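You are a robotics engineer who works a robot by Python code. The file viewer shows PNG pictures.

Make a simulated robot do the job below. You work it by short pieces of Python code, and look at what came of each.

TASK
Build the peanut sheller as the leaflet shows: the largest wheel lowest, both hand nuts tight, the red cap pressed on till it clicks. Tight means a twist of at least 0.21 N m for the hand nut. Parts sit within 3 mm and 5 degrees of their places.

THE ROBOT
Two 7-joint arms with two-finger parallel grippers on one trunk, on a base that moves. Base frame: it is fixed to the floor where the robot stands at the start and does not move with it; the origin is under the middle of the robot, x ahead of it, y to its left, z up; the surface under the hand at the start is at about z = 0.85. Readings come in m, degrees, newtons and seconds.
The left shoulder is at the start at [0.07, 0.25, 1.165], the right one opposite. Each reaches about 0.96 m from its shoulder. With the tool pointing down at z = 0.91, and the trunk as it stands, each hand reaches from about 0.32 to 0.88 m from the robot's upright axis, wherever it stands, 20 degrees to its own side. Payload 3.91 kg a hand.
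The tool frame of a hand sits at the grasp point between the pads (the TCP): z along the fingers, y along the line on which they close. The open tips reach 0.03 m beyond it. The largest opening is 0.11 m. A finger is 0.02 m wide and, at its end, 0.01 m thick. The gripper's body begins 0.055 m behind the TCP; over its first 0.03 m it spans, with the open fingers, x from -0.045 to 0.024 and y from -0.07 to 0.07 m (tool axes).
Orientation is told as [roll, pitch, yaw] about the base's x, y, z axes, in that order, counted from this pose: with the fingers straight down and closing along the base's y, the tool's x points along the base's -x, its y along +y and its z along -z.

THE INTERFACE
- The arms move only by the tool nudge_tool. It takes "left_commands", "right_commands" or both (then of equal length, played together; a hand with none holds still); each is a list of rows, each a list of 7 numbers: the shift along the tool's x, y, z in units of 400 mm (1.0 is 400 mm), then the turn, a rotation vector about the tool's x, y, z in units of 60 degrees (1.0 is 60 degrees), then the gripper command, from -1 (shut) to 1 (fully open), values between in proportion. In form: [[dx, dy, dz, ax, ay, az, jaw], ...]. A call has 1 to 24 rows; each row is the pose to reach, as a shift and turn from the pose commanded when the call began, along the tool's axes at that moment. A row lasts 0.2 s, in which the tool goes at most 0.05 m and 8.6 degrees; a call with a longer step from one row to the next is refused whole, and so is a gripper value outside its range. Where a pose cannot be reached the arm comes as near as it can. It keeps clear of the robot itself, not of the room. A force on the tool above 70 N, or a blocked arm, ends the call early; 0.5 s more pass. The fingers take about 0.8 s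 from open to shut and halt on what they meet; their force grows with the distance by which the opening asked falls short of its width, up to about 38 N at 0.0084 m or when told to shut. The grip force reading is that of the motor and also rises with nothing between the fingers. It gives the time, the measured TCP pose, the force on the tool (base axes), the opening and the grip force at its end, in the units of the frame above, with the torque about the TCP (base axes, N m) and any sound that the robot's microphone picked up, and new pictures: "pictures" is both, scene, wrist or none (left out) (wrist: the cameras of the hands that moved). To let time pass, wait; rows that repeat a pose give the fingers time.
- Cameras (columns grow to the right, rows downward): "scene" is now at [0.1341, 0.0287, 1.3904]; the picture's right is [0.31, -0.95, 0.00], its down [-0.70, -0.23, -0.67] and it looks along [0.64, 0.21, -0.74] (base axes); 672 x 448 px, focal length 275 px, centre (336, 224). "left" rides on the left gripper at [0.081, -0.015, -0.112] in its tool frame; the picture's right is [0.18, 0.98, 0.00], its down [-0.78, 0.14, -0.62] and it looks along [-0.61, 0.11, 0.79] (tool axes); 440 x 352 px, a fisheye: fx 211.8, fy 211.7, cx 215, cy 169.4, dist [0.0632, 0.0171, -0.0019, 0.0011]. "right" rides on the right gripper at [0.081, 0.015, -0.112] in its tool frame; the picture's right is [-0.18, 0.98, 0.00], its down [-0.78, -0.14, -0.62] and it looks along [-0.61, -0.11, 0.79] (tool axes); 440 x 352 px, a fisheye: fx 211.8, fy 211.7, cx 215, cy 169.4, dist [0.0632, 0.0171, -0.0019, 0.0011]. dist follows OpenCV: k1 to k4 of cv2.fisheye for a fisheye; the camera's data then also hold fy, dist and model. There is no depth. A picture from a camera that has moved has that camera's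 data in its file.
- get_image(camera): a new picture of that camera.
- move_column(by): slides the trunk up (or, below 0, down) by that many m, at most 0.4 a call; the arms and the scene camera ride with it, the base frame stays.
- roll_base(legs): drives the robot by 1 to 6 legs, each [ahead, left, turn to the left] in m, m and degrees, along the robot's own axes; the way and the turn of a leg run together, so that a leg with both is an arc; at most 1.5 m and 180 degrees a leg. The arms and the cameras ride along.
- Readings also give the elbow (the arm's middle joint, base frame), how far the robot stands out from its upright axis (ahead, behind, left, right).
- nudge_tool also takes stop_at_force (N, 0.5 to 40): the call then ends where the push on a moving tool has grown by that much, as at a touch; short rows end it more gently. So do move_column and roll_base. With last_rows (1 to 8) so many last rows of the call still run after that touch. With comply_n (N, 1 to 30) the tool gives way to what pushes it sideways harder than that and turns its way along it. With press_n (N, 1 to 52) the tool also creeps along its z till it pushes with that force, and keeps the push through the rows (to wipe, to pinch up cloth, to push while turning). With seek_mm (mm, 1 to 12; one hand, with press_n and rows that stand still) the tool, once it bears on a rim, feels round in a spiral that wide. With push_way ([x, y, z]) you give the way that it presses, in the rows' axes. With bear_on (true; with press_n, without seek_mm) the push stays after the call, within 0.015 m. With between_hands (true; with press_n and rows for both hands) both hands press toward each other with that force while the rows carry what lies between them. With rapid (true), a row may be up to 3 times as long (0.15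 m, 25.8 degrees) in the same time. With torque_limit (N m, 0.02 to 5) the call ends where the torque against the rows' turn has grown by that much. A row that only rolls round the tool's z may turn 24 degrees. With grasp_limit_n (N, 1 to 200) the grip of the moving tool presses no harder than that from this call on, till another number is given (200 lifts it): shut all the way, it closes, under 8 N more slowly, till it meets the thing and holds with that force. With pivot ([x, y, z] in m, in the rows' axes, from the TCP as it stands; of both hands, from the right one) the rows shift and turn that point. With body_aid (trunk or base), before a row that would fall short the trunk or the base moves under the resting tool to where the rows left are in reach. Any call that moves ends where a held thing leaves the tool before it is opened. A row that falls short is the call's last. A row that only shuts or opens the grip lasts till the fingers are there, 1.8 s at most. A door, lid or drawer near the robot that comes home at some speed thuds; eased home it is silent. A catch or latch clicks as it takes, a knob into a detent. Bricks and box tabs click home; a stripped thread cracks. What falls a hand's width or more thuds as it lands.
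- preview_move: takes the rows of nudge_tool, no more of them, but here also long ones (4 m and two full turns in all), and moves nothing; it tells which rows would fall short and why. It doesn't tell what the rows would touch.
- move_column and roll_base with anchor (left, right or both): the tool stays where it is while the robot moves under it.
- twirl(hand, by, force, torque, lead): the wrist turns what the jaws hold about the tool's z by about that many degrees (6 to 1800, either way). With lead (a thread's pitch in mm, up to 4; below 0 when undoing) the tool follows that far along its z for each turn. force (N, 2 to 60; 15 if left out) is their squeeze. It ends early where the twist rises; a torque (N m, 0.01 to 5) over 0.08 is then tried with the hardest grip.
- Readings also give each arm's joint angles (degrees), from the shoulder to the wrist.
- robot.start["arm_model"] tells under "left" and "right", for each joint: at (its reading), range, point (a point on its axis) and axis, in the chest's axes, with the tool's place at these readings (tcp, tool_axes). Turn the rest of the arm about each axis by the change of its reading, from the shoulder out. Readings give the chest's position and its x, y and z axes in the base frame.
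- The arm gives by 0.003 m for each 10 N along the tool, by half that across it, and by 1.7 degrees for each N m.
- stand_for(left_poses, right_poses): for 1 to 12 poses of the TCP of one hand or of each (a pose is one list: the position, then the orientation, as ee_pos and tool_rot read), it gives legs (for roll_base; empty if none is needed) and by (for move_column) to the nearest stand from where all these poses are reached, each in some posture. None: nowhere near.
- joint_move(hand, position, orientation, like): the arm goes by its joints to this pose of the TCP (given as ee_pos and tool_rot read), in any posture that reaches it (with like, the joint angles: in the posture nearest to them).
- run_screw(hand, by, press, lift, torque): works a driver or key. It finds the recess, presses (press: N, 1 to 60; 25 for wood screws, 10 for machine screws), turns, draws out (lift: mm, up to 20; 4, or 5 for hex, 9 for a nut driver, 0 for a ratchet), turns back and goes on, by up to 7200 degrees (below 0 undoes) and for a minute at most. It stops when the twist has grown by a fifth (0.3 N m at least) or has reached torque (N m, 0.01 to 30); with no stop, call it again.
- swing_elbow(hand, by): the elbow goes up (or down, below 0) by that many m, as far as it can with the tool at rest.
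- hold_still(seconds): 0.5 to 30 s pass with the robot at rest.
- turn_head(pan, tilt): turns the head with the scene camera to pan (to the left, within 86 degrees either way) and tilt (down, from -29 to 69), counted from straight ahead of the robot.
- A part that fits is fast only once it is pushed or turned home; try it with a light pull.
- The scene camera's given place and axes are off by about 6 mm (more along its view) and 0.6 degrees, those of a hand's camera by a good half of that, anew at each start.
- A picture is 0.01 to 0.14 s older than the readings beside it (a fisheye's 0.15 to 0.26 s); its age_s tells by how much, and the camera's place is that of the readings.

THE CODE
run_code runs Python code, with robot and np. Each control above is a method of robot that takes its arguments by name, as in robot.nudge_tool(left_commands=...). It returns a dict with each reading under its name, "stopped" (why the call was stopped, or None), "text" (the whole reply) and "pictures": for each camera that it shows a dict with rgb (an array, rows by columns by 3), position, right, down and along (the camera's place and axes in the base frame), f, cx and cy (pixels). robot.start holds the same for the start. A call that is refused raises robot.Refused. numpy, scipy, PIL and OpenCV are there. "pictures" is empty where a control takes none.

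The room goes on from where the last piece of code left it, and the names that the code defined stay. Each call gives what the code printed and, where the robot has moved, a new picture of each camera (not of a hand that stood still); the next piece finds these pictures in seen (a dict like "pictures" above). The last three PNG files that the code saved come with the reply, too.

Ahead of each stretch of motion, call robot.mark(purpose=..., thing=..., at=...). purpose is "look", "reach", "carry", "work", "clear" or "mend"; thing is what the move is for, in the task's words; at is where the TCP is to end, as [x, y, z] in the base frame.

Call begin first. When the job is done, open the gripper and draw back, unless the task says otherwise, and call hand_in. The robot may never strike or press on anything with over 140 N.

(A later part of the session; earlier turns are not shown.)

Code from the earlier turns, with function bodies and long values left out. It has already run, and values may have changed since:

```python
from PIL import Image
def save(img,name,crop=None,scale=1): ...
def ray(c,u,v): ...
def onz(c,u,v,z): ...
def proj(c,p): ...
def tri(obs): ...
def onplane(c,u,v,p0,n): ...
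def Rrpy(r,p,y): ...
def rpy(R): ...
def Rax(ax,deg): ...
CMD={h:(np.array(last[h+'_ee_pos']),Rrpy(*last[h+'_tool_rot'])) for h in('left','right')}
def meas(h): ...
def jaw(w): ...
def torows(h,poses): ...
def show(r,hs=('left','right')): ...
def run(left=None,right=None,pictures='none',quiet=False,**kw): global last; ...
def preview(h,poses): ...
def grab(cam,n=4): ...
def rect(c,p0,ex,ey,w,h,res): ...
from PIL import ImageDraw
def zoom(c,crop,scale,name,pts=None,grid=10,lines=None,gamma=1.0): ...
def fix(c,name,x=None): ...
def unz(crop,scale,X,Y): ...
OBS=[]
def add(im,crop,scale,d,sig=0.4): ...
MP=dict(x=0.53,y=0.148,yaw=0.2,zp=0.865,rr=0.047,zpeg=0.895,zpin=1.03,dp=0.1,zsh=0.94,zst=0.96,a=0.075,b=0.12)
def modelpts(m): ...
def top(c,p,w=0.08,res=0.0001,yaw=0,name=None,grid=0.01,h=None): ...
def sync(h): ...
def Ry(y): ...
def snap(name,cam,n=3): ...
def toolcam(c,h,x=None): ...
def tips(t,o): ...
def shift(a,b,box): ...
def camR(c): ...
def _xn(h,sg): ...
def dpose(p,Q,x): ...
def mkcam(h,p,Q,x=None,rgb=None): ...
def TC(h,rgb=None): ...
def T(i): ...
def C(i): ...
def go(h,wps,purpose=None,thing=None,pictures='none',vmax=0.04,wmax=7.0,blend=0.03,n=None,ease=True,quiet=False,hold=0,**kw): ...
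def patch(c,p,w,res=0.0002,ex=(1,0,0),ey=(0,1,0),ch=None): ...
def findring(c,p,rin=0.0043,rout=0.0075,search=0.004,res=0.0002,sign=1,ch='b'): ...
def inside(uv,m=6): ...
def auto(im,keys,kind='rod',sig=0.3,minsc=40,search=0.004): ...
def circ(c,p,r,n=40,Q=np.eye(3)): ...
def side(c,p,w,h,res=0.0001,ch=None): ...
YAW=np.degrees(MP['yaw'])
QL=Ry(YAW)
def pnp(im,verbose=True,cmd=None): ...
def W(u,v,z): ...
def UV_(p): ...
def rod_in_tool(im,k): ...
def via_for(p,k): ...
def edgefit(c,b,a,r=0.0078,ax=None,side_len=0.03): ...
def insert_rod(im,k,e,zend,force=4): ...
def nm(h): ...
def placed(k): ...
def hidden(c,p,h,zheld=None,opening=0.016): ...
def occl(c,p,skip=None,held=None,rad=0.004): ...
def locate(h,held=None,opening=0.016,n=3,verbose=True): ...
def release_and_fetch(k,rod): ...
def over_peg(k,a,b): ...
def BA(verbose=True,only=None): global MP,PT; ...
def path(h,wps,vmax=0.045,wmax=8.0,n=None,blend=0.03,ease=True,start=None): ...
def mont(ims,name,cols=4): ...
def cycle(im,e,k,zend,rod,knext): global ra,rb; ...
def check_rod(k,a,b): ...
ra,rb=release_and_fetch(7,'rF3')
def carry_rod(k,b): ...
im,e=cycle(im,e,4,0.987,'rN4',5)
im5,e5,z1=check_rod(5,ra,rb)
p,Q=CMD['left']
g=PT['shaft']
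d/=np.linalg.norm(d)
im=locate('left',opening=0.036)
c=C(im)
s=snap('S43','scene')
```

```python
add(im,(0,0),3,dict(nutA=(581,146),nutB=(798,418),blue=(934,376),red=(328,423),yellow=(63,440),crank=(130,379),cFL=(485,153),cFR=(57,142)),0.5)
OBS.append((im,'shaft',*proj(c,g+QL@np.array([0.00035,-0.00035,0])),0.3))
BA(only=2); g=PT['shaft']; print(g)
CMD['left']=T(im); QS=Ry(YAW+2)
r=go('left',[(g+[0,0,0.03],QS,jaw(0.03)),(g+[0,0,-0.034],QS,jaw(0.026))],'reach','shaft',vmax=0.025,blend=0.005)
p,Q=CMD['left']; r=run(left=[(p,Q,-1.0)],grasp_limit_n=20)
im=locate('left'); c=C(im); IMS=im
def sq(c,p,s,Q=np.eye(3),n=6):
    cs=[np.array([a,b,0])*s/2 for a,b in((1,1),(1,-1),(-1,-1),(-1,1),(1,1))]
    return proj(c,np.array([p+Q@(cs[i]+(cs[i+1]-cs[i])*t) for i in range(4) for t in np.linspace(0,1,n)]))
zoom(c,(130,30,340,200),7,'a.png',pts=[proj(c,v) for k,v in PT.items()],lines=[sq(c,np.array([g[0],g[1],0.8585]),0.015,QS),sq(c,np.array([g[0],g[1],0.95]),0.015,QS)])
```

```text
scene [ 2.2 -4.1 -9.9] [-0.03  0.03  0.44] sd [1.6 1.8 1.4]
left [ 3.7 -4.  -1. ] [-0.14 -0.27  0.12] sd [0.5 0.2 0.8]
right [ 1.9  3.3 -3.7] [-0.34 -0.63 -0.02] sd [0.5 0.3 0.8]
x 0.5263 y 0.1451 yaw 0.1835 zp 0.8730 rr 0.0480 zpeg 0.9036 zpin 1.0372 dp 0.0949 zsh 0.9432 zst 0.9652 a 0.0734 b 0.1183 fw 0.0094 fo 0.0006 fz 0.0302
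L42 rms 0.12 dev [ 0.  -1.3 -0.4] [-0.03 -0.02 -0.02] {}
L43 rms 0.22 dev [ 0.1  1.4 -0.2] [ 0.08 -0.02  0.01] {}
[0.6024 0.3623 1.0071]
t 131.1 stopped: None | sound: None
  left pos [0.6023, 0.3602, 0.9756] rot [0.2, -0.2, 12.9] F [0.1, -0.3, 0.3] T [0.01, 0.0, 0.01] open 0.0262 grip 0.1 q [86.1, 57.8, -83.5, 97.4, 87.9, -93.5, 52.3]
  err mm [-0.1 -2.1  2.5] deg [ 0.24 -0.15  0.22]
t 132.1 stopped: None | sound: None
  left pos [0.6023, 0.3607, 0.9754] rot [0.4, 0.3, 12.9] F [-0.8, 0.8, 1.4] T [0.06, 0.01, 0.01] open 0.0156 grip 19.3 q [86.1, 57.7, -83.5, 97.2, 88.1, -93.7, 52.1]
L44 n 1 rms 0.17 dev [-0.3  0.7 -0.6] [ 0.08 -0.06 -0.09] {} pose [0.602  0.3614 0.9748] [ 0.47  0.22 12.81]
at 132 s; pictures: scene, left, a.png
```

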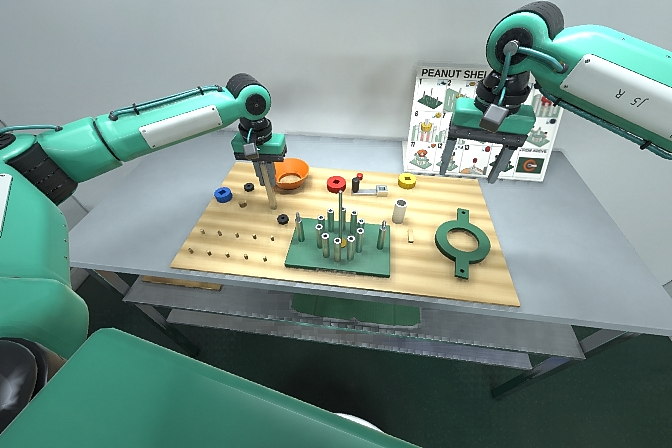

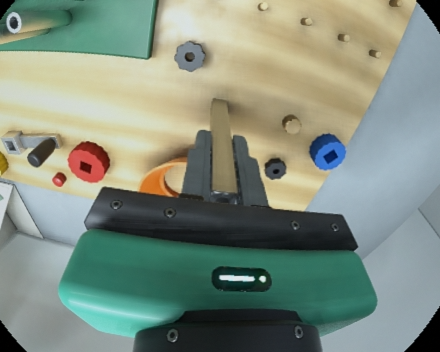

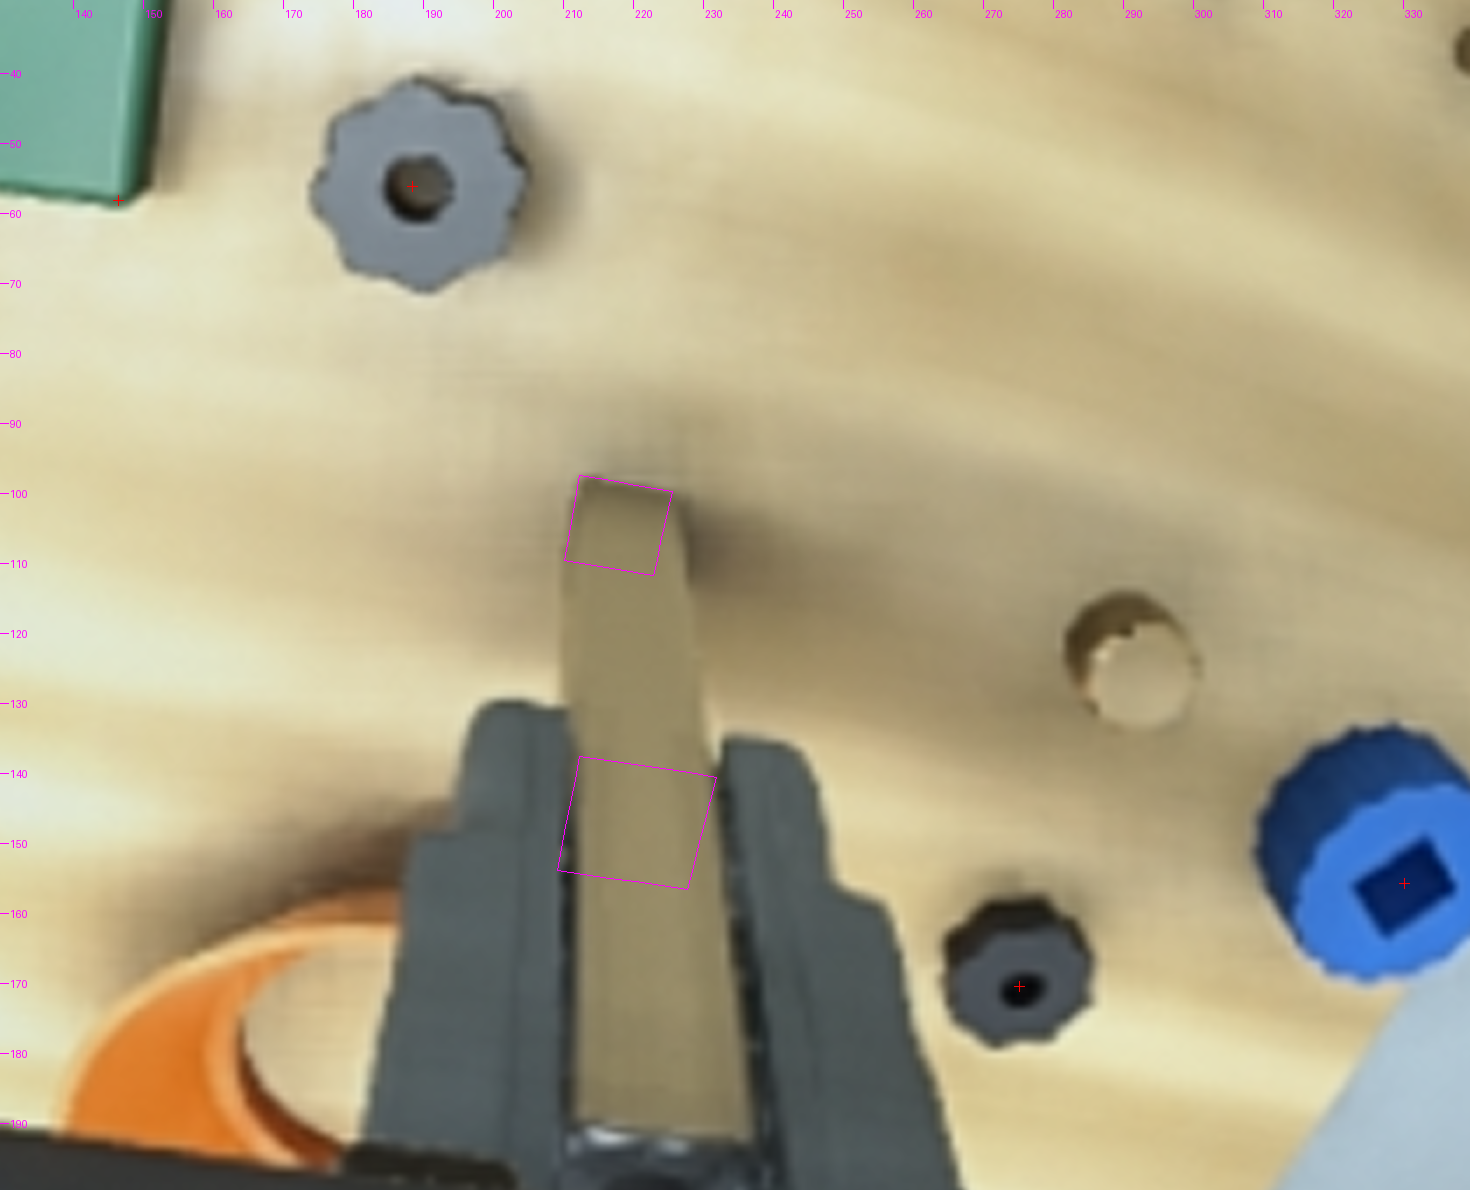

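```python
add(im,(130,30),7,dict(nutA=(419,188),nutB=(1022,989),blue=(1404,886),cFL=(121,204)),0.35)
pnp(im); p,Q=T(im); CMD['left']=(p,Q)
sa=Q.T@(g-p); sb=Q.T@(np.array([g[0],g[1],0.8585])-p); print(sa*1e3,sb*1e3)
YAW=np.degrees(MP['yaw']); QL=Ry(YAW)
tgt=PT['pin']+[0,0,0.008]-QL@sb
r=go('left',[(p+[0,0,0.11],None,None),(np.array([0.575,0.285,1.175]),QL,None),(tgt+[0,0,0.02],None,None),(tgt,None,None)],'carry','shaft',blend=0.018,ease='soft')
im=locate('left',(sa,sb,0.011),n=4); c=C(im); tc=TC('left',c['rgb'])
mont([zoom(c,(195,60,245,200),7,None,grid=10,gamma=0.8,lines=[sq(tc,sb,0.016),sq(tc,sa,0.016),circ(c,PT['pin'],0.0038),circ(c,PT['pinb']+[0,0,0.003],0.0038)]),zoom(c,(110,0,330,160),6,None,pts=[proj(c,v) for k,v in PT.items() if k[0] not in 'bp'])],'a.png')
p,Q=T(im); print((p+Q@sb-PT['pin'])*1e3)
```

```text
L44 n 5 rms 0.34 dev [-0.4  0.3 -0.9] [ 0.08 -0.05 -0.06] {} pose [0.6019 0.361  0.9745] [ 0.47  0.23 12.84]
[ -0.6629   1.458  -32.6039] [ -1.263    0.2435 115.9905]
t 135.8 stopped: None | sound: None
  left pos [0.525, 0.1466, 1.1612] rot [-0.3, -0.4, 10.7] F [0.2, -0.4, -2.5] T [0.0, -0.04, 0.01] open 0.0156 grip 19.0 q [111.7, 38.0, -87.8, 105.4, 110.4, -99.8, 80.2]
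  err mm [-0.1  1.9  0. ] deg [-0.22 -0.45  0.18]
L45 n 8 rms 0.25 dev [-1.2 -0.5 -0.2] [-0.07  0.06 -0.01] {} pose [0.5238 0.1461 1.161 ] [-0.35 -0.33 10.69]
[-0.4674  0.8587  7.7972]
at 136 s; pictures: scene, left, a.png
```

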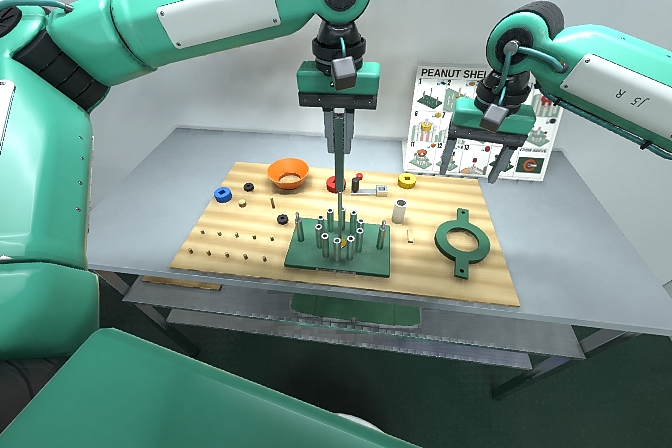

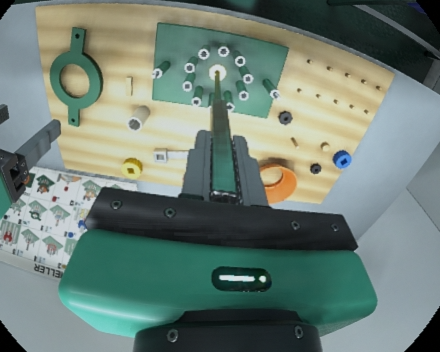

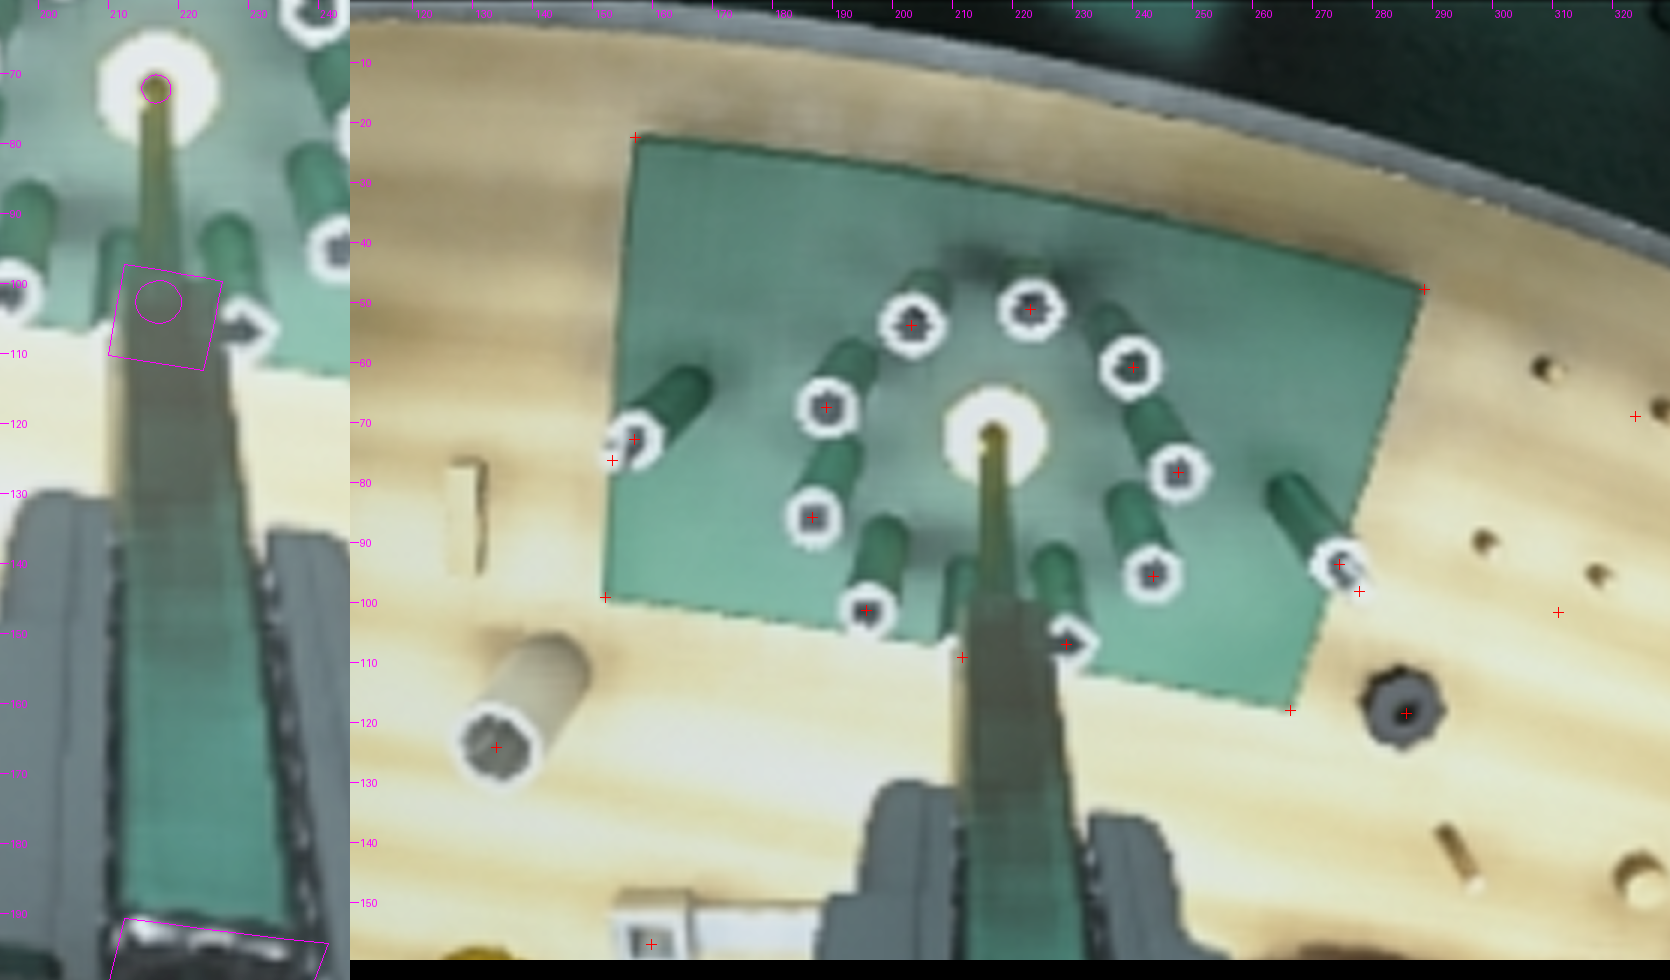

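```python
add(im,(110,0),6,dict(cNR=(636-350,137),cNL=(1424-350,289),cFL=(1290-350,712),cFR=(606-350,598)),0.4); pnp(im)
imr=nm('right'); snap(imr,'right',5); auto(imr,['t7','t8','t9','t0','t1'],search=0.005); pnp(imr); cr=C(imr)
p,Q=T(im); c=C(im)
def stretch(img,crop,lo=2,hi=98):
    a=img.astype(np.float32); x0,y0,x1,y1=crop; s=a[y0:y1,x0:x1]; l,h=np.percentile(s,lo),np.percentile(s,hi)
    return np.clip((a-l)/(h-l)*255,0,255).astype(np.uint8)
st=stretch(c['rgb'],(211,92,228,104))
mont([zoom(st,(203,85,235,125),20,None,grid=5),zoom(st,(203,85,235,125),20,None,grid=5,lines=[sq(tc,sb,0.016),circ(c,PT['pin'],0.0038)]),zoom(cr,(400,5,440,50),14,None,grid=5,lines=[sq(cr,p+Q@sb,0.016,Q),circ(cr,PT['pin'],0.0038)])],'a.png')
```

```text
L45 n 12 rms 0.22 dev [-1.1 -0.5 -0.2] [-0.07  0.06 -0.01] {} pose [0.5239 0.1461 1.161 ] [-0.36 -0.33 10.69]
R46 {'t7': ([-0.2, 1.0], 121), 't8': ([-0.1, 1.2], 120), 't9': ([0.1, 1.7], 122), 't0': ([-0.2, 1.5], 112), 't1': ([0.1, 1.4], 138)}
R46 n 5 rms 0.17 dev [ 0.1 -0.5 -0.9] [-0.01 -0.07  0.03] {} pose [ 0.6009 -0.0798  1.1031] [-0.31 -0.17  0.13]
at 136 s; pictures: a.png
```

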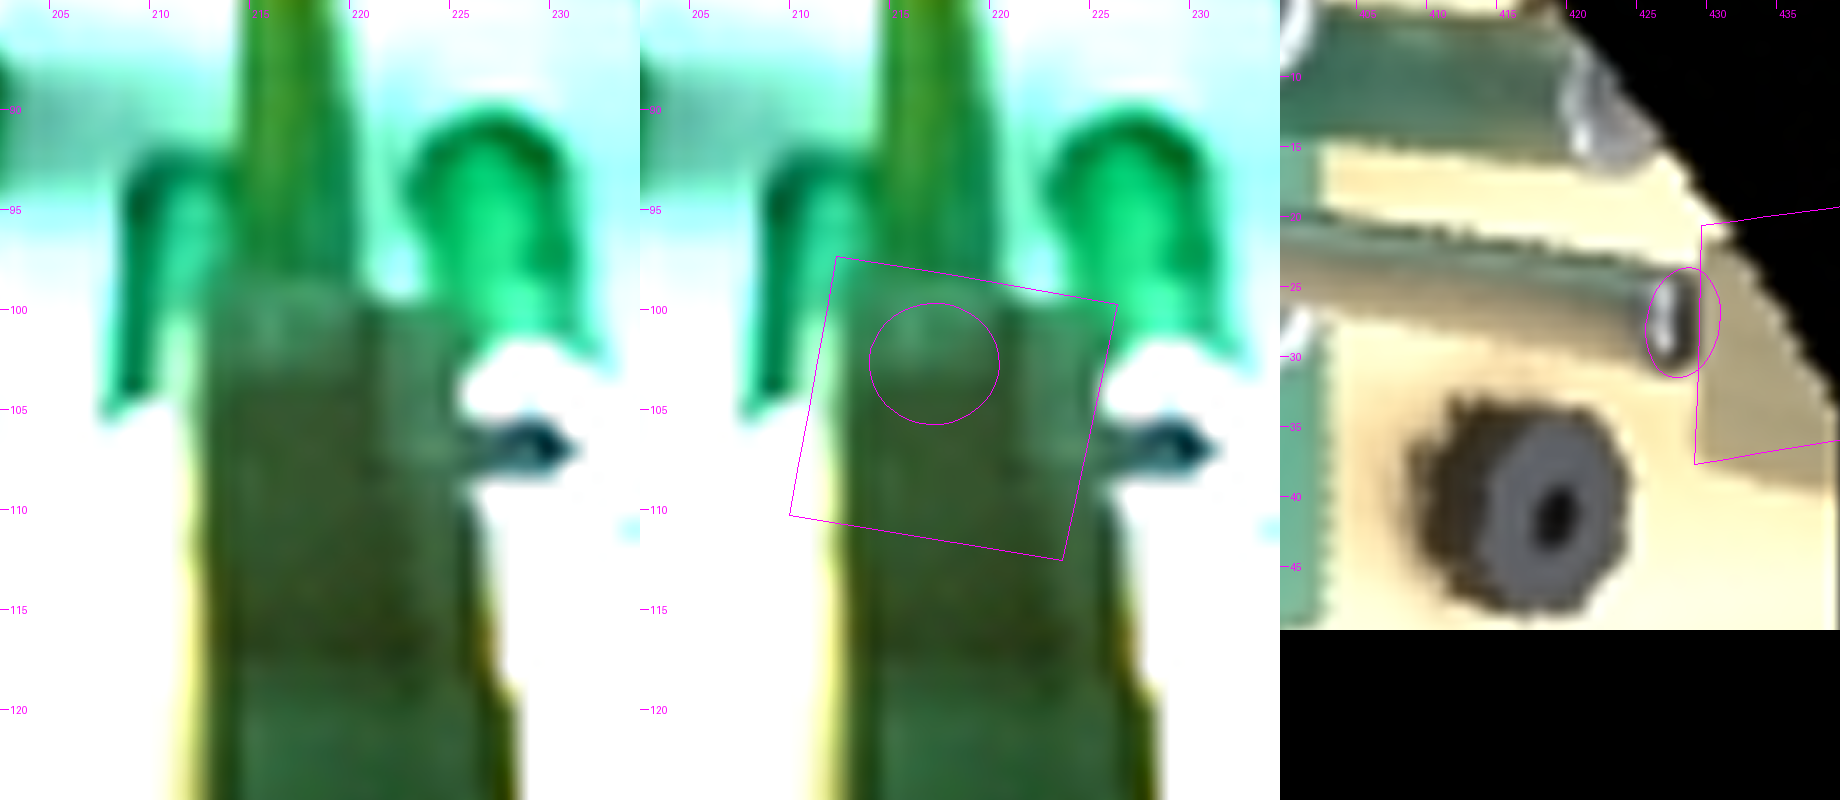

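```python
sb2=sb+np.array([-0.0002,-0.0005,0]); p,Q=T(im); CMD['left']=(p,Q)
Q2=Rrpy(0.05,0.25,YAW); pin=PT['pin']; ZW=MP['zp']+0.0033
wps=[(pin+[0,0,0.003]-Q@sb2,Q,None),(pin+[0,0,-0.008]-Q@sb2,Q,None),(pin+[0,0,-0.05]-Q2@sb2,Q2,None),(np.array([pin[0],pin[1],ZW-0.002])-Q2@sb2,Q2,None)]
r=go('left',wps,'carry','shaft',vmax=0.008,blend=0.001,ease=False,stop_at_force=5)
print(wps[-1][0])
```

```text
t 140.0 stopped: stopped in row 12 (left hand): the force on the tool changed by as much as was asked; the commanded pose now lies on the row's line, as far along as the tool got | sound: None
  left pos [0.526, 0.146, 1.0791] rot [-0.6, 0.2, 10.7] F [0.8, -3.1, -2.0] T [-0.13, 0.03, -0.03] open 0.0156 grip 19.3 q [105.9, 39.5, -92.2, 109.9, 104.2, -92.8, 81.2]
  err mm [ 0.7  0.9 88.8] deg [-0.63 -0.17  0.19]
[0.5253 0.1451 0.9903]
at 140 s; pictures: scene, left
```

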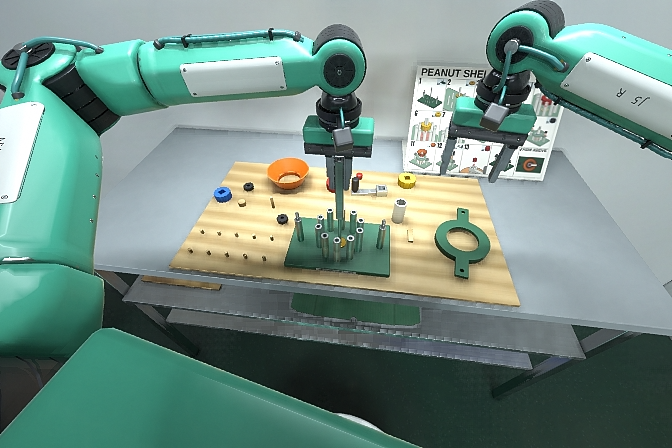

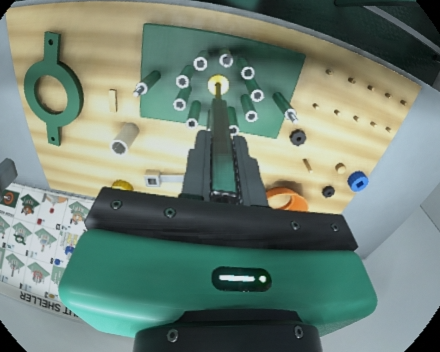

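```python
im=locate('left',(sa,sb,0.011),n=3); p,Q=T(im); CMD['left']=(p,Q)
print('bottom',(p+Q@sb2-pin)*1e3,'at pin top',(p+Q@np.array([-0.0008,0,p[2]-pin[2]])-pin)*1e3)
Q2=Rrpy(0.1,0.25,YAW); zb=(p+Q@sb2)[2]
wps=[(np.array([pin[0],pin[1]-0.0002,zb-0.004])-Q2@sb2,Q2,None),(np.array([pin[0],pin[1]-0.0002,ZW-0.002])-Q2@sb2,Q2,None)]
r=go('left',wps,'carry','shaft',vmax=0.006,blend=0.001,ease=False,stop_at_force=6)
```

```text
L47 n 8 rms 0.27 dev [-0.3  0.  -0.2] [ 0.06  0.11 -0.05] {} pose [0.5257 0.146  1.0789] [-0.53  0.29 10.65]
bottom [  0.5017  -0.2354 -74.2639] at pin top [ 0.0504  0.6331 -0.0018]
t 144.3 stopped: stopped in row 15 (left hand): the force on the tool changed by as much as was asked; the commanded pose now lies on the row's line, as far along as the tool got | sound: None
  left pos [0.5257, 0.1458, 0.9941] rot [0.0, 0.5, 10.2] F [0.4, -3.2, -0.8] T [-0.3, -0.11, -0.04] open 0.0156 grip 18.9 q [99.1, 39.7, -96.6, 112.0, 96.3, -86.7, 81.9]
  err mm [0.4 1.  3.8] deg [-0.14  0.23 -0.32]
at 144 s; pictures: scene, left
```

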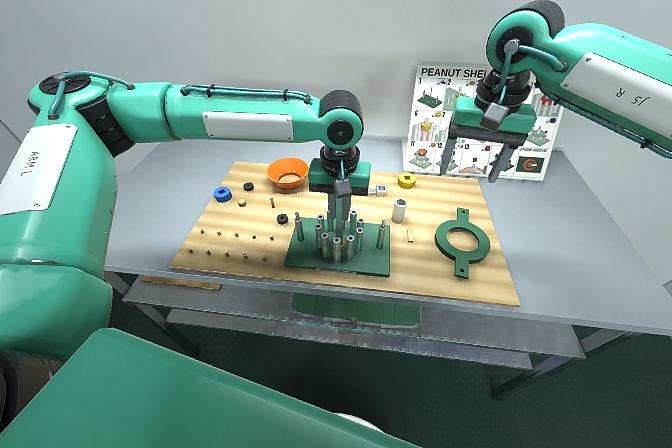

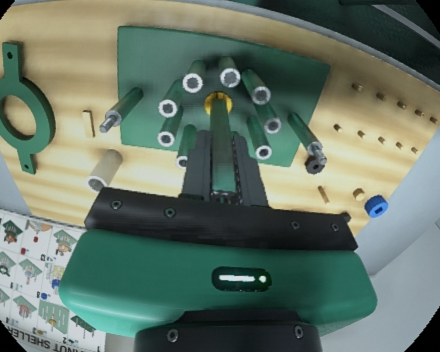

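```python
im=locate('left',(sa,sb,0.011),n=3); p,Q=T(im); CMD['left']=(p,Q); print('bottom',(p+Q@sb2-PT['pinb'])*1e3)
for k in('red','yellow','blue'): print(k,PT[k])
mont([top(C(i),PT[k],0.07,0.00016,grid=0.005) for i,k in(('L44','red'),('L43','red'),('R9','red'),('R3','yellow'),('R2','yellow'),('L44','blue'),('L43','blue'),('L44','nutA'))],'a.png')
```

```text
L48 n 6 rms 0.31 dev [-0.2 -0.4 -0.2] [ 0.02 -0.03  0.01] {} pose [0.5255 0.1454 0.9939] [ 0.01  0.47 10.21]
bottom [-0.1995  0.0977  4.8477]
red [0.7382 0.2232 0.88  ]
yellow [0.8162 0.0253 0.8802]
blue [0.596  0.5175 0.8813]
at 144 s; pictures: a.png
```

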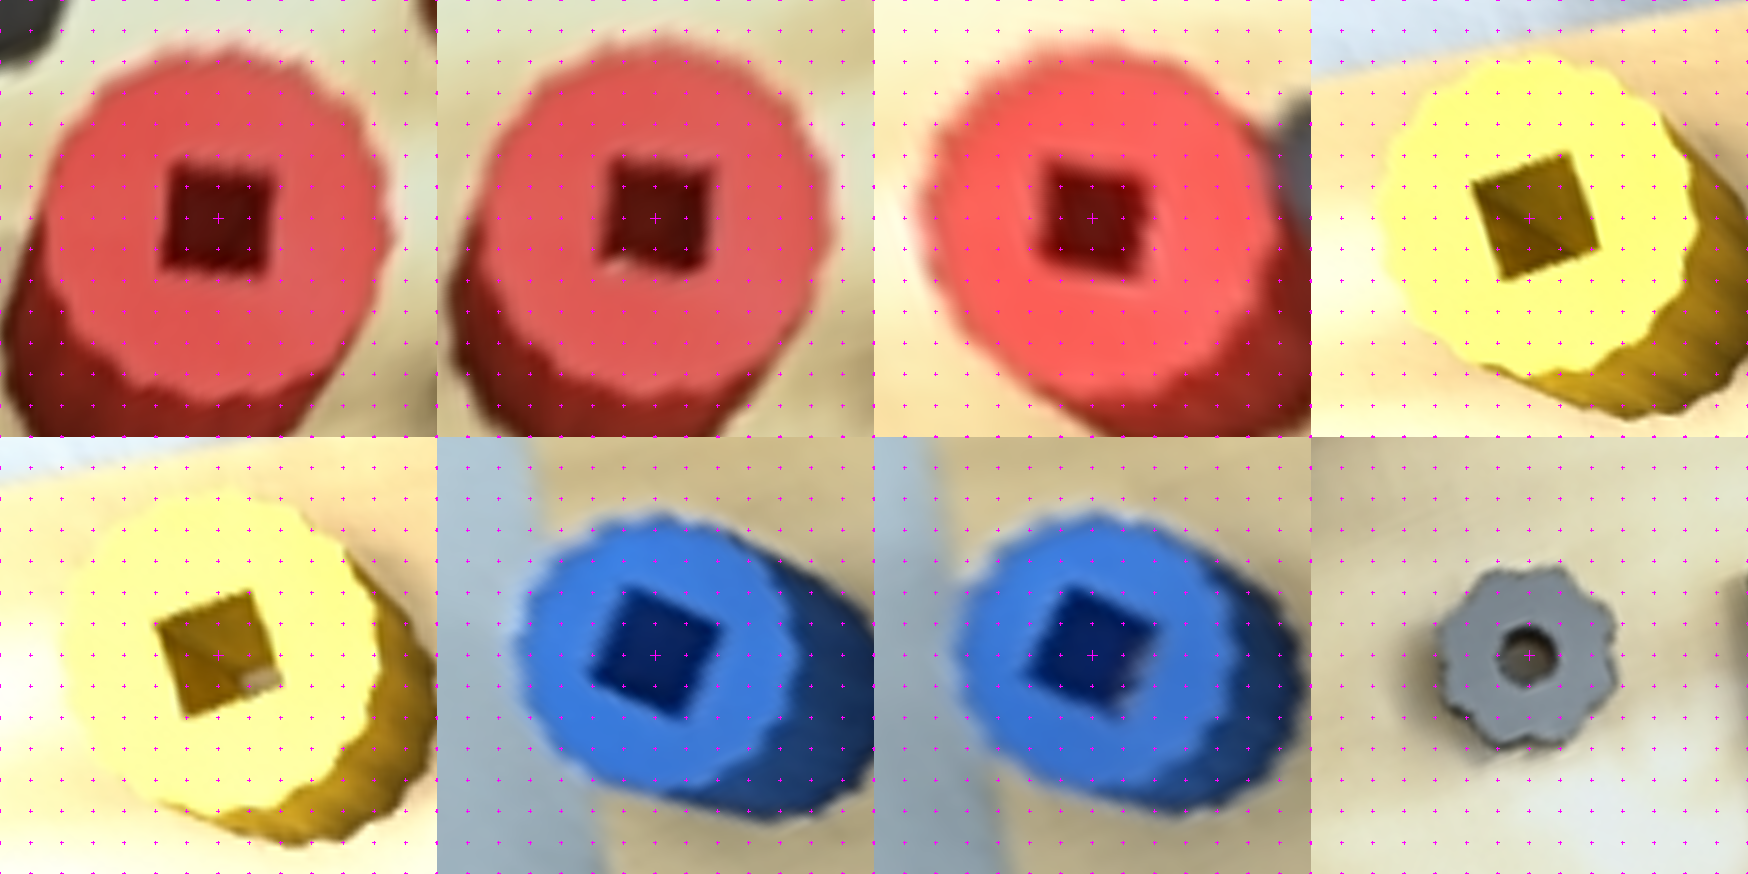

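```python
p,Q=CMD['left']
robot.mark(purpose='clear',thing='shaft',at=[float(p[0]),float(p[1]),1.085])
run(left=[(p,Q,jaw(0.034))],quiet=True)
r=go('left',[([p[0],p[1],1.05],None,jaw(0.05)),([p[0],p[1],1.085],QL,jaw(0.07))],ease='soft')
im=locate('left',(np.array([0,0,0.06]),np.array([0,0,0.2]),0.011),opening=0.07,n=5); c=C(im)
imr=nm('right'); snap(imr,'right',5); auto(imr,['t7','t8','t9','t0','t1'],search=0.005); pnp(imr); cr=C(imr)
ZS=MP['zp']+0.0033+0.1486
st=np.array([pin[0],pin[1],ZS])
mont([zoom(c,(195,60,245,160),10,None,grid=10,gamma=0.8,lines=[sq(c,st,0.015,QL),circ(c,PT['pin'],0.0038)]),top(c,st,0.04,0.00006,yaw=YAW,grid=0.0025),zoom(cr,(400,5,440,50),14,None,grid=5,lines=[sq(cr,st,0.015,QL),circ(cr,PT['pin'],0.0038)])],'a.png')
```

```text
t 146.8 stopped: None | sound: None
  left pos [0.526, 0.1434, 1.0847] rot [1.0, -0.1, 10.6] F [0.8, 0.1, 0.8] T [0.03, 0.0, -0.01] open 0.0697 grip 0.1 q [106.2, 38.5, -91.8, 109.3, 104.3, -94.4, 81.7]
  err mm [ 0.5 -2.  -0.3] deg [1.   0.08 0.08]
L49 n 8 rms 0.28 dev [-0.3  0.6 -0.2] [-0.11  0.06  0.04] {} pose [0.5257 0.144  1.0845] [ 0.91 -0.02 10.64]
R50 {'t7': ([-0.0, 0.8], 102), 't8': ([0.1, 1.1], 119), 't9': ([0.4, 1.7], 128), 't0': ([0.1, 1.4], 111), 't1': ([0.4, 1.4], 135)}
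R50 n 5 rms 0.19 dev [ 0.  -0.5 -0.9] [-0.01 -0.02  0.03] {} pose [ 0.6007 -0.0799  1.1032] [-0.31 -0.22  0.13]
at 147 s; pictures: scene, left, a.png
```

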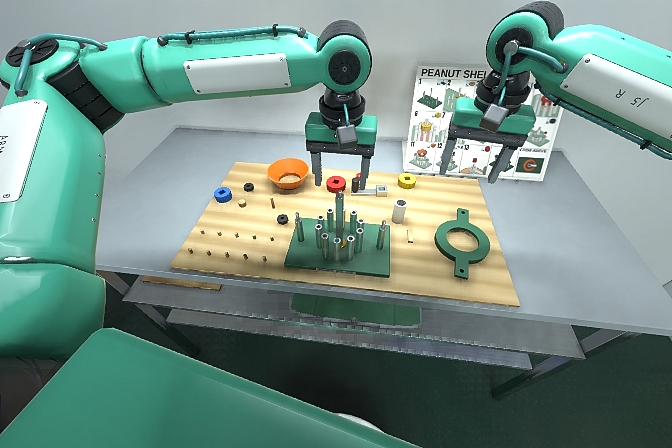

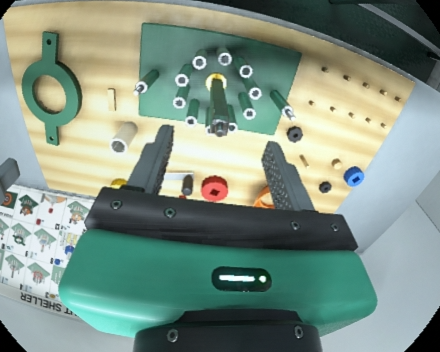

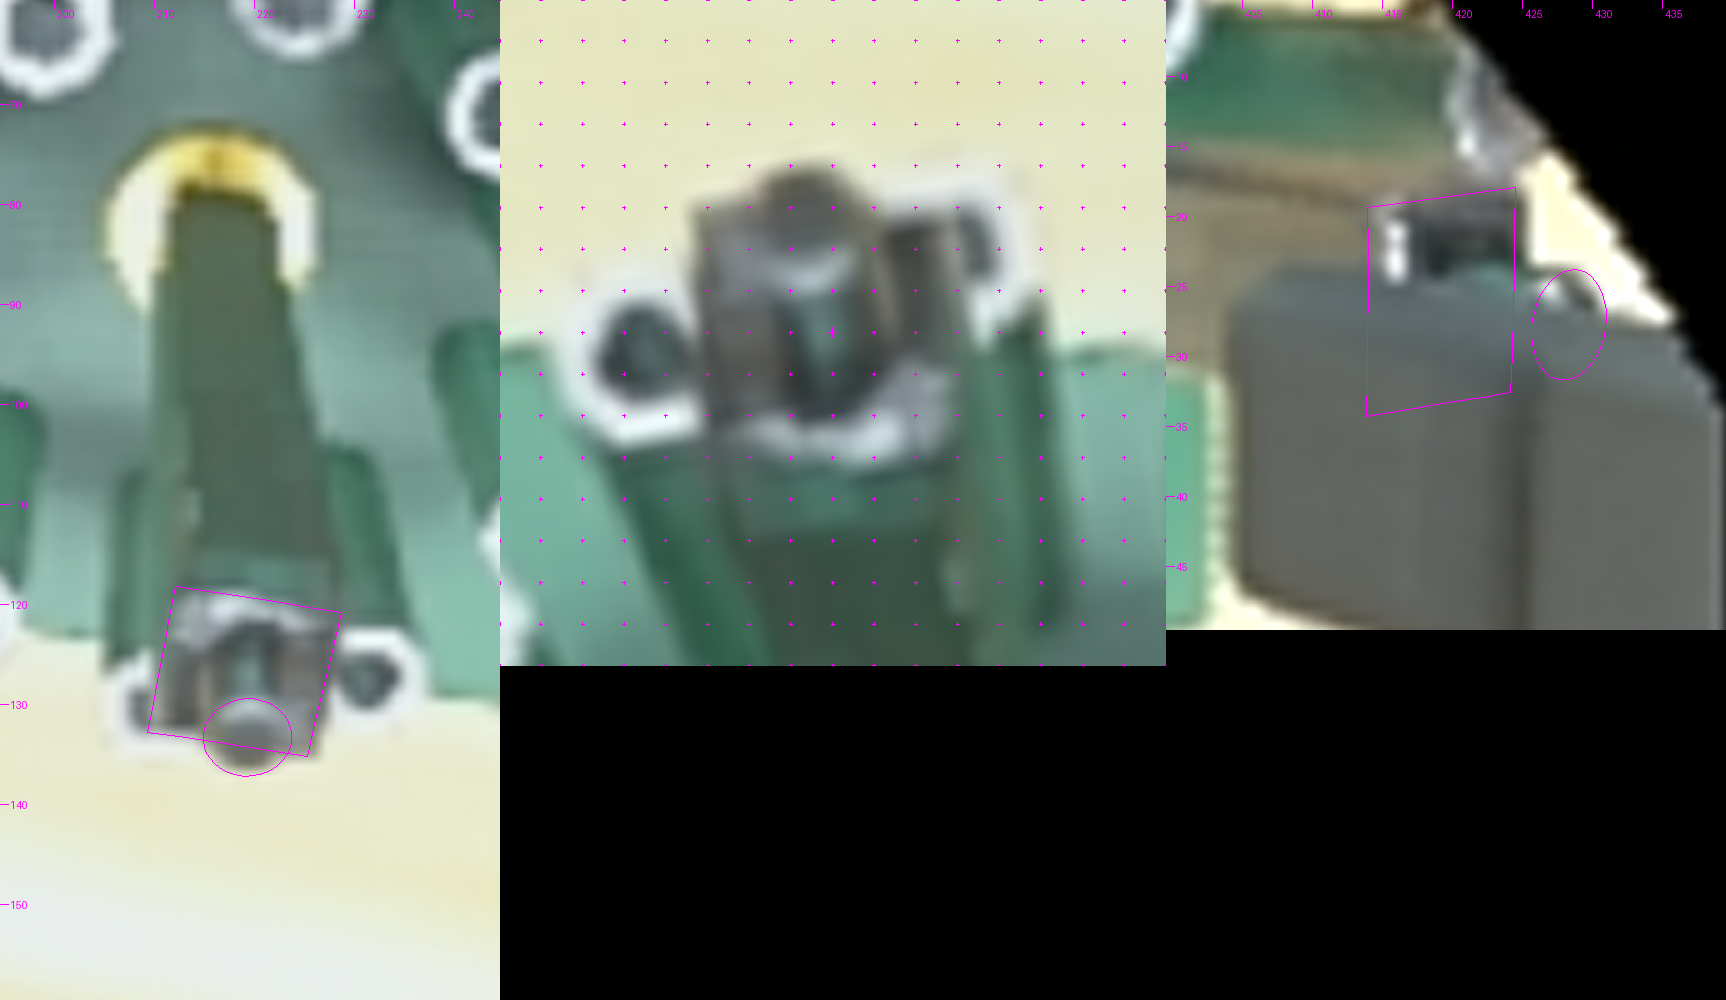

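```python
SH=dict(off=QL@np.array([0,0.0006,0]),yaw=YAW)
CMD['left']=(T(im)[0],Rrpy(0.45,0,YAW+0.1)); p,Q=CMD['left']; g=PT['red']; QG=Ry(21)
r=go('left',[(p+[0.06,0.022,0.0],None,None),(g+[0,0,0.12],QG,jaw(0.072)),(g+[0,0,0.0175],QG,jaw(0.07))],'reach','red wheel',blend=0.03,ease='soft')
p,Q=CMD['left']; r=run(left=[(p,Q,-1.0)],grasp_limit_n=20)
im=nm('left'); snap(im,'left',4); pnp(im); c=C(im)
zoom(c,(60,0,380,200),5,'a.png',pts=[proj(c,v) for k,v in PT.items() if k[0] not in 'bp'],lines=[sq(c,g,0.0168,Ry(-7)),circ(c,g,0.028)])
```

```text
t 149.7 stopped: None | sound: None
  left pos [0.7384, 0.2255, 0.8993] rot [0.2, -0.3, 21.0] F [-0.3, 0.0, -0.3] T [0.04, -0.01, -0.01] open 0.0708 grip 0.1 q [89.1, 29.3, -98.5, 66.7, 92.3, -81.3, 58.4]
  err mm [0.2 2.3 1.8] deg [ 0.29 -0.21  0.  ]
t 150.8 stopped: None | sound: None
  left pos [0.738, 0.2237, 0.8998] rot [0.2, 0.0, 21.0] F [-0.3, 0.9, 0.9] T [-0.01, 0.02, 0.0] open 0.0568 grip 18.8 q [89.1, 29.1, -98.5, 66.3, 92.5, -81.4, 58.1]
at 151 s; pictures: scene, left, a.png
```

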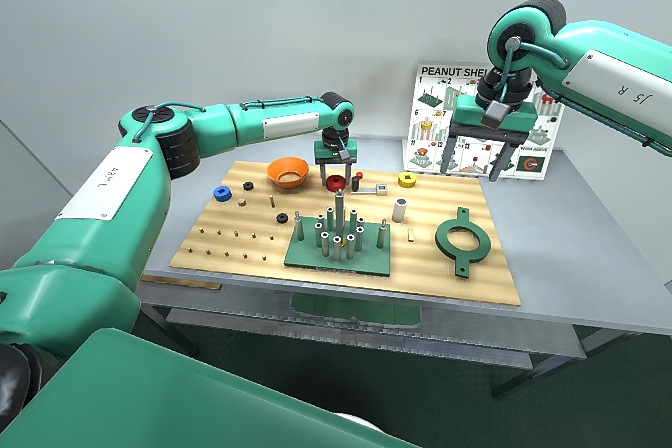

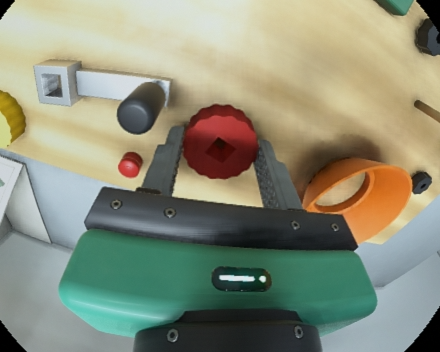

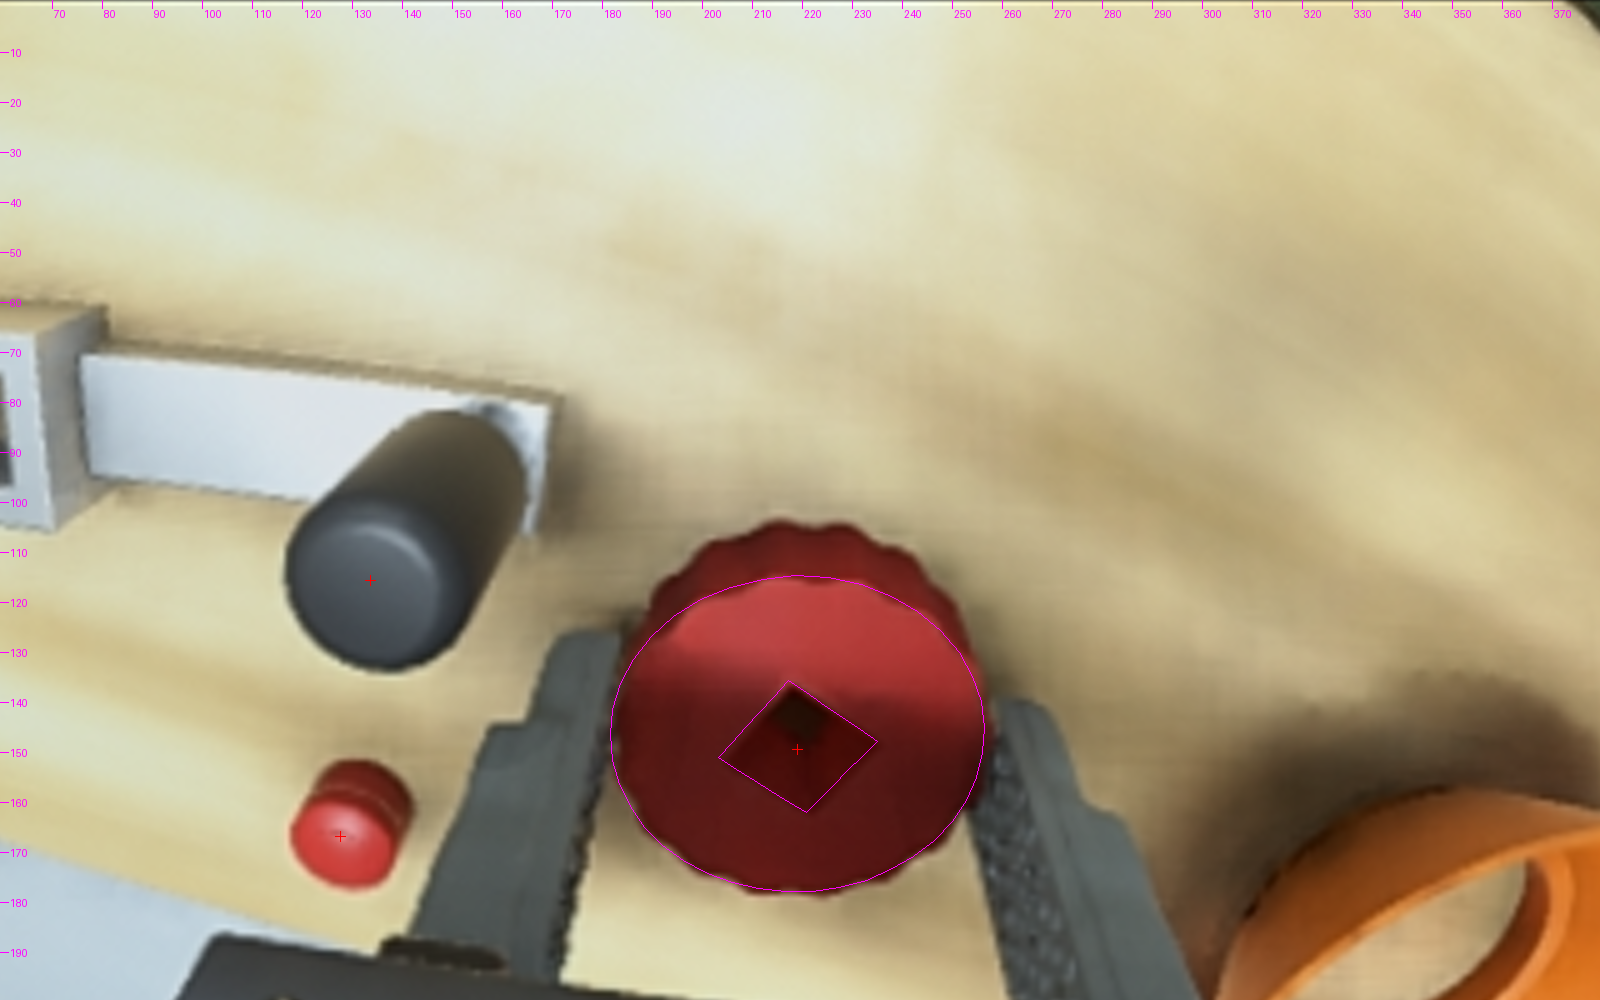

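```python
IMR=im
mont([zoom(c,(25,50,185,190),6,None,pts=[proj(c,PT[k]) for k in('crank','knob','cap')]),zoom(c,(370,0,440,200),5,None,pts=[proj(c,PT[k]) for k in('nutA','nutB','cFL')])],'a.png')
tc=TC('left',stretch(c['rgb'],(195,135,245,168)))
def intool(tc,p,w=0.04,res=0.00005,grid=0.002):
    """view of a level plane in the tool frame: picture up = tool -x, right = tool -y"""
    im=Image.fromarray(rect(tc,p,(0,-1,0),(1,0,0),w,w,res)); d=ImageDraw.Draw(im); Wd=im.size[0]
    for k in range(-40,41):
        for j in range(-40,41):
            X=Wd/2-.5+k*grid/res; Y=Wd/2-.5+j*grid/res; s=6 if k==0 and j==0 else 1.5
            d.line([X-s,Y,X+s,Y],fill=(0,255,255)); d.line([X,Y-s,X,Y+s],fill=(0,255,255))
    return im
intool(tc,np.array([0,0,0.019])).save('b.png')
```

```text
at 151 s; pictures: a.png, b.png
```

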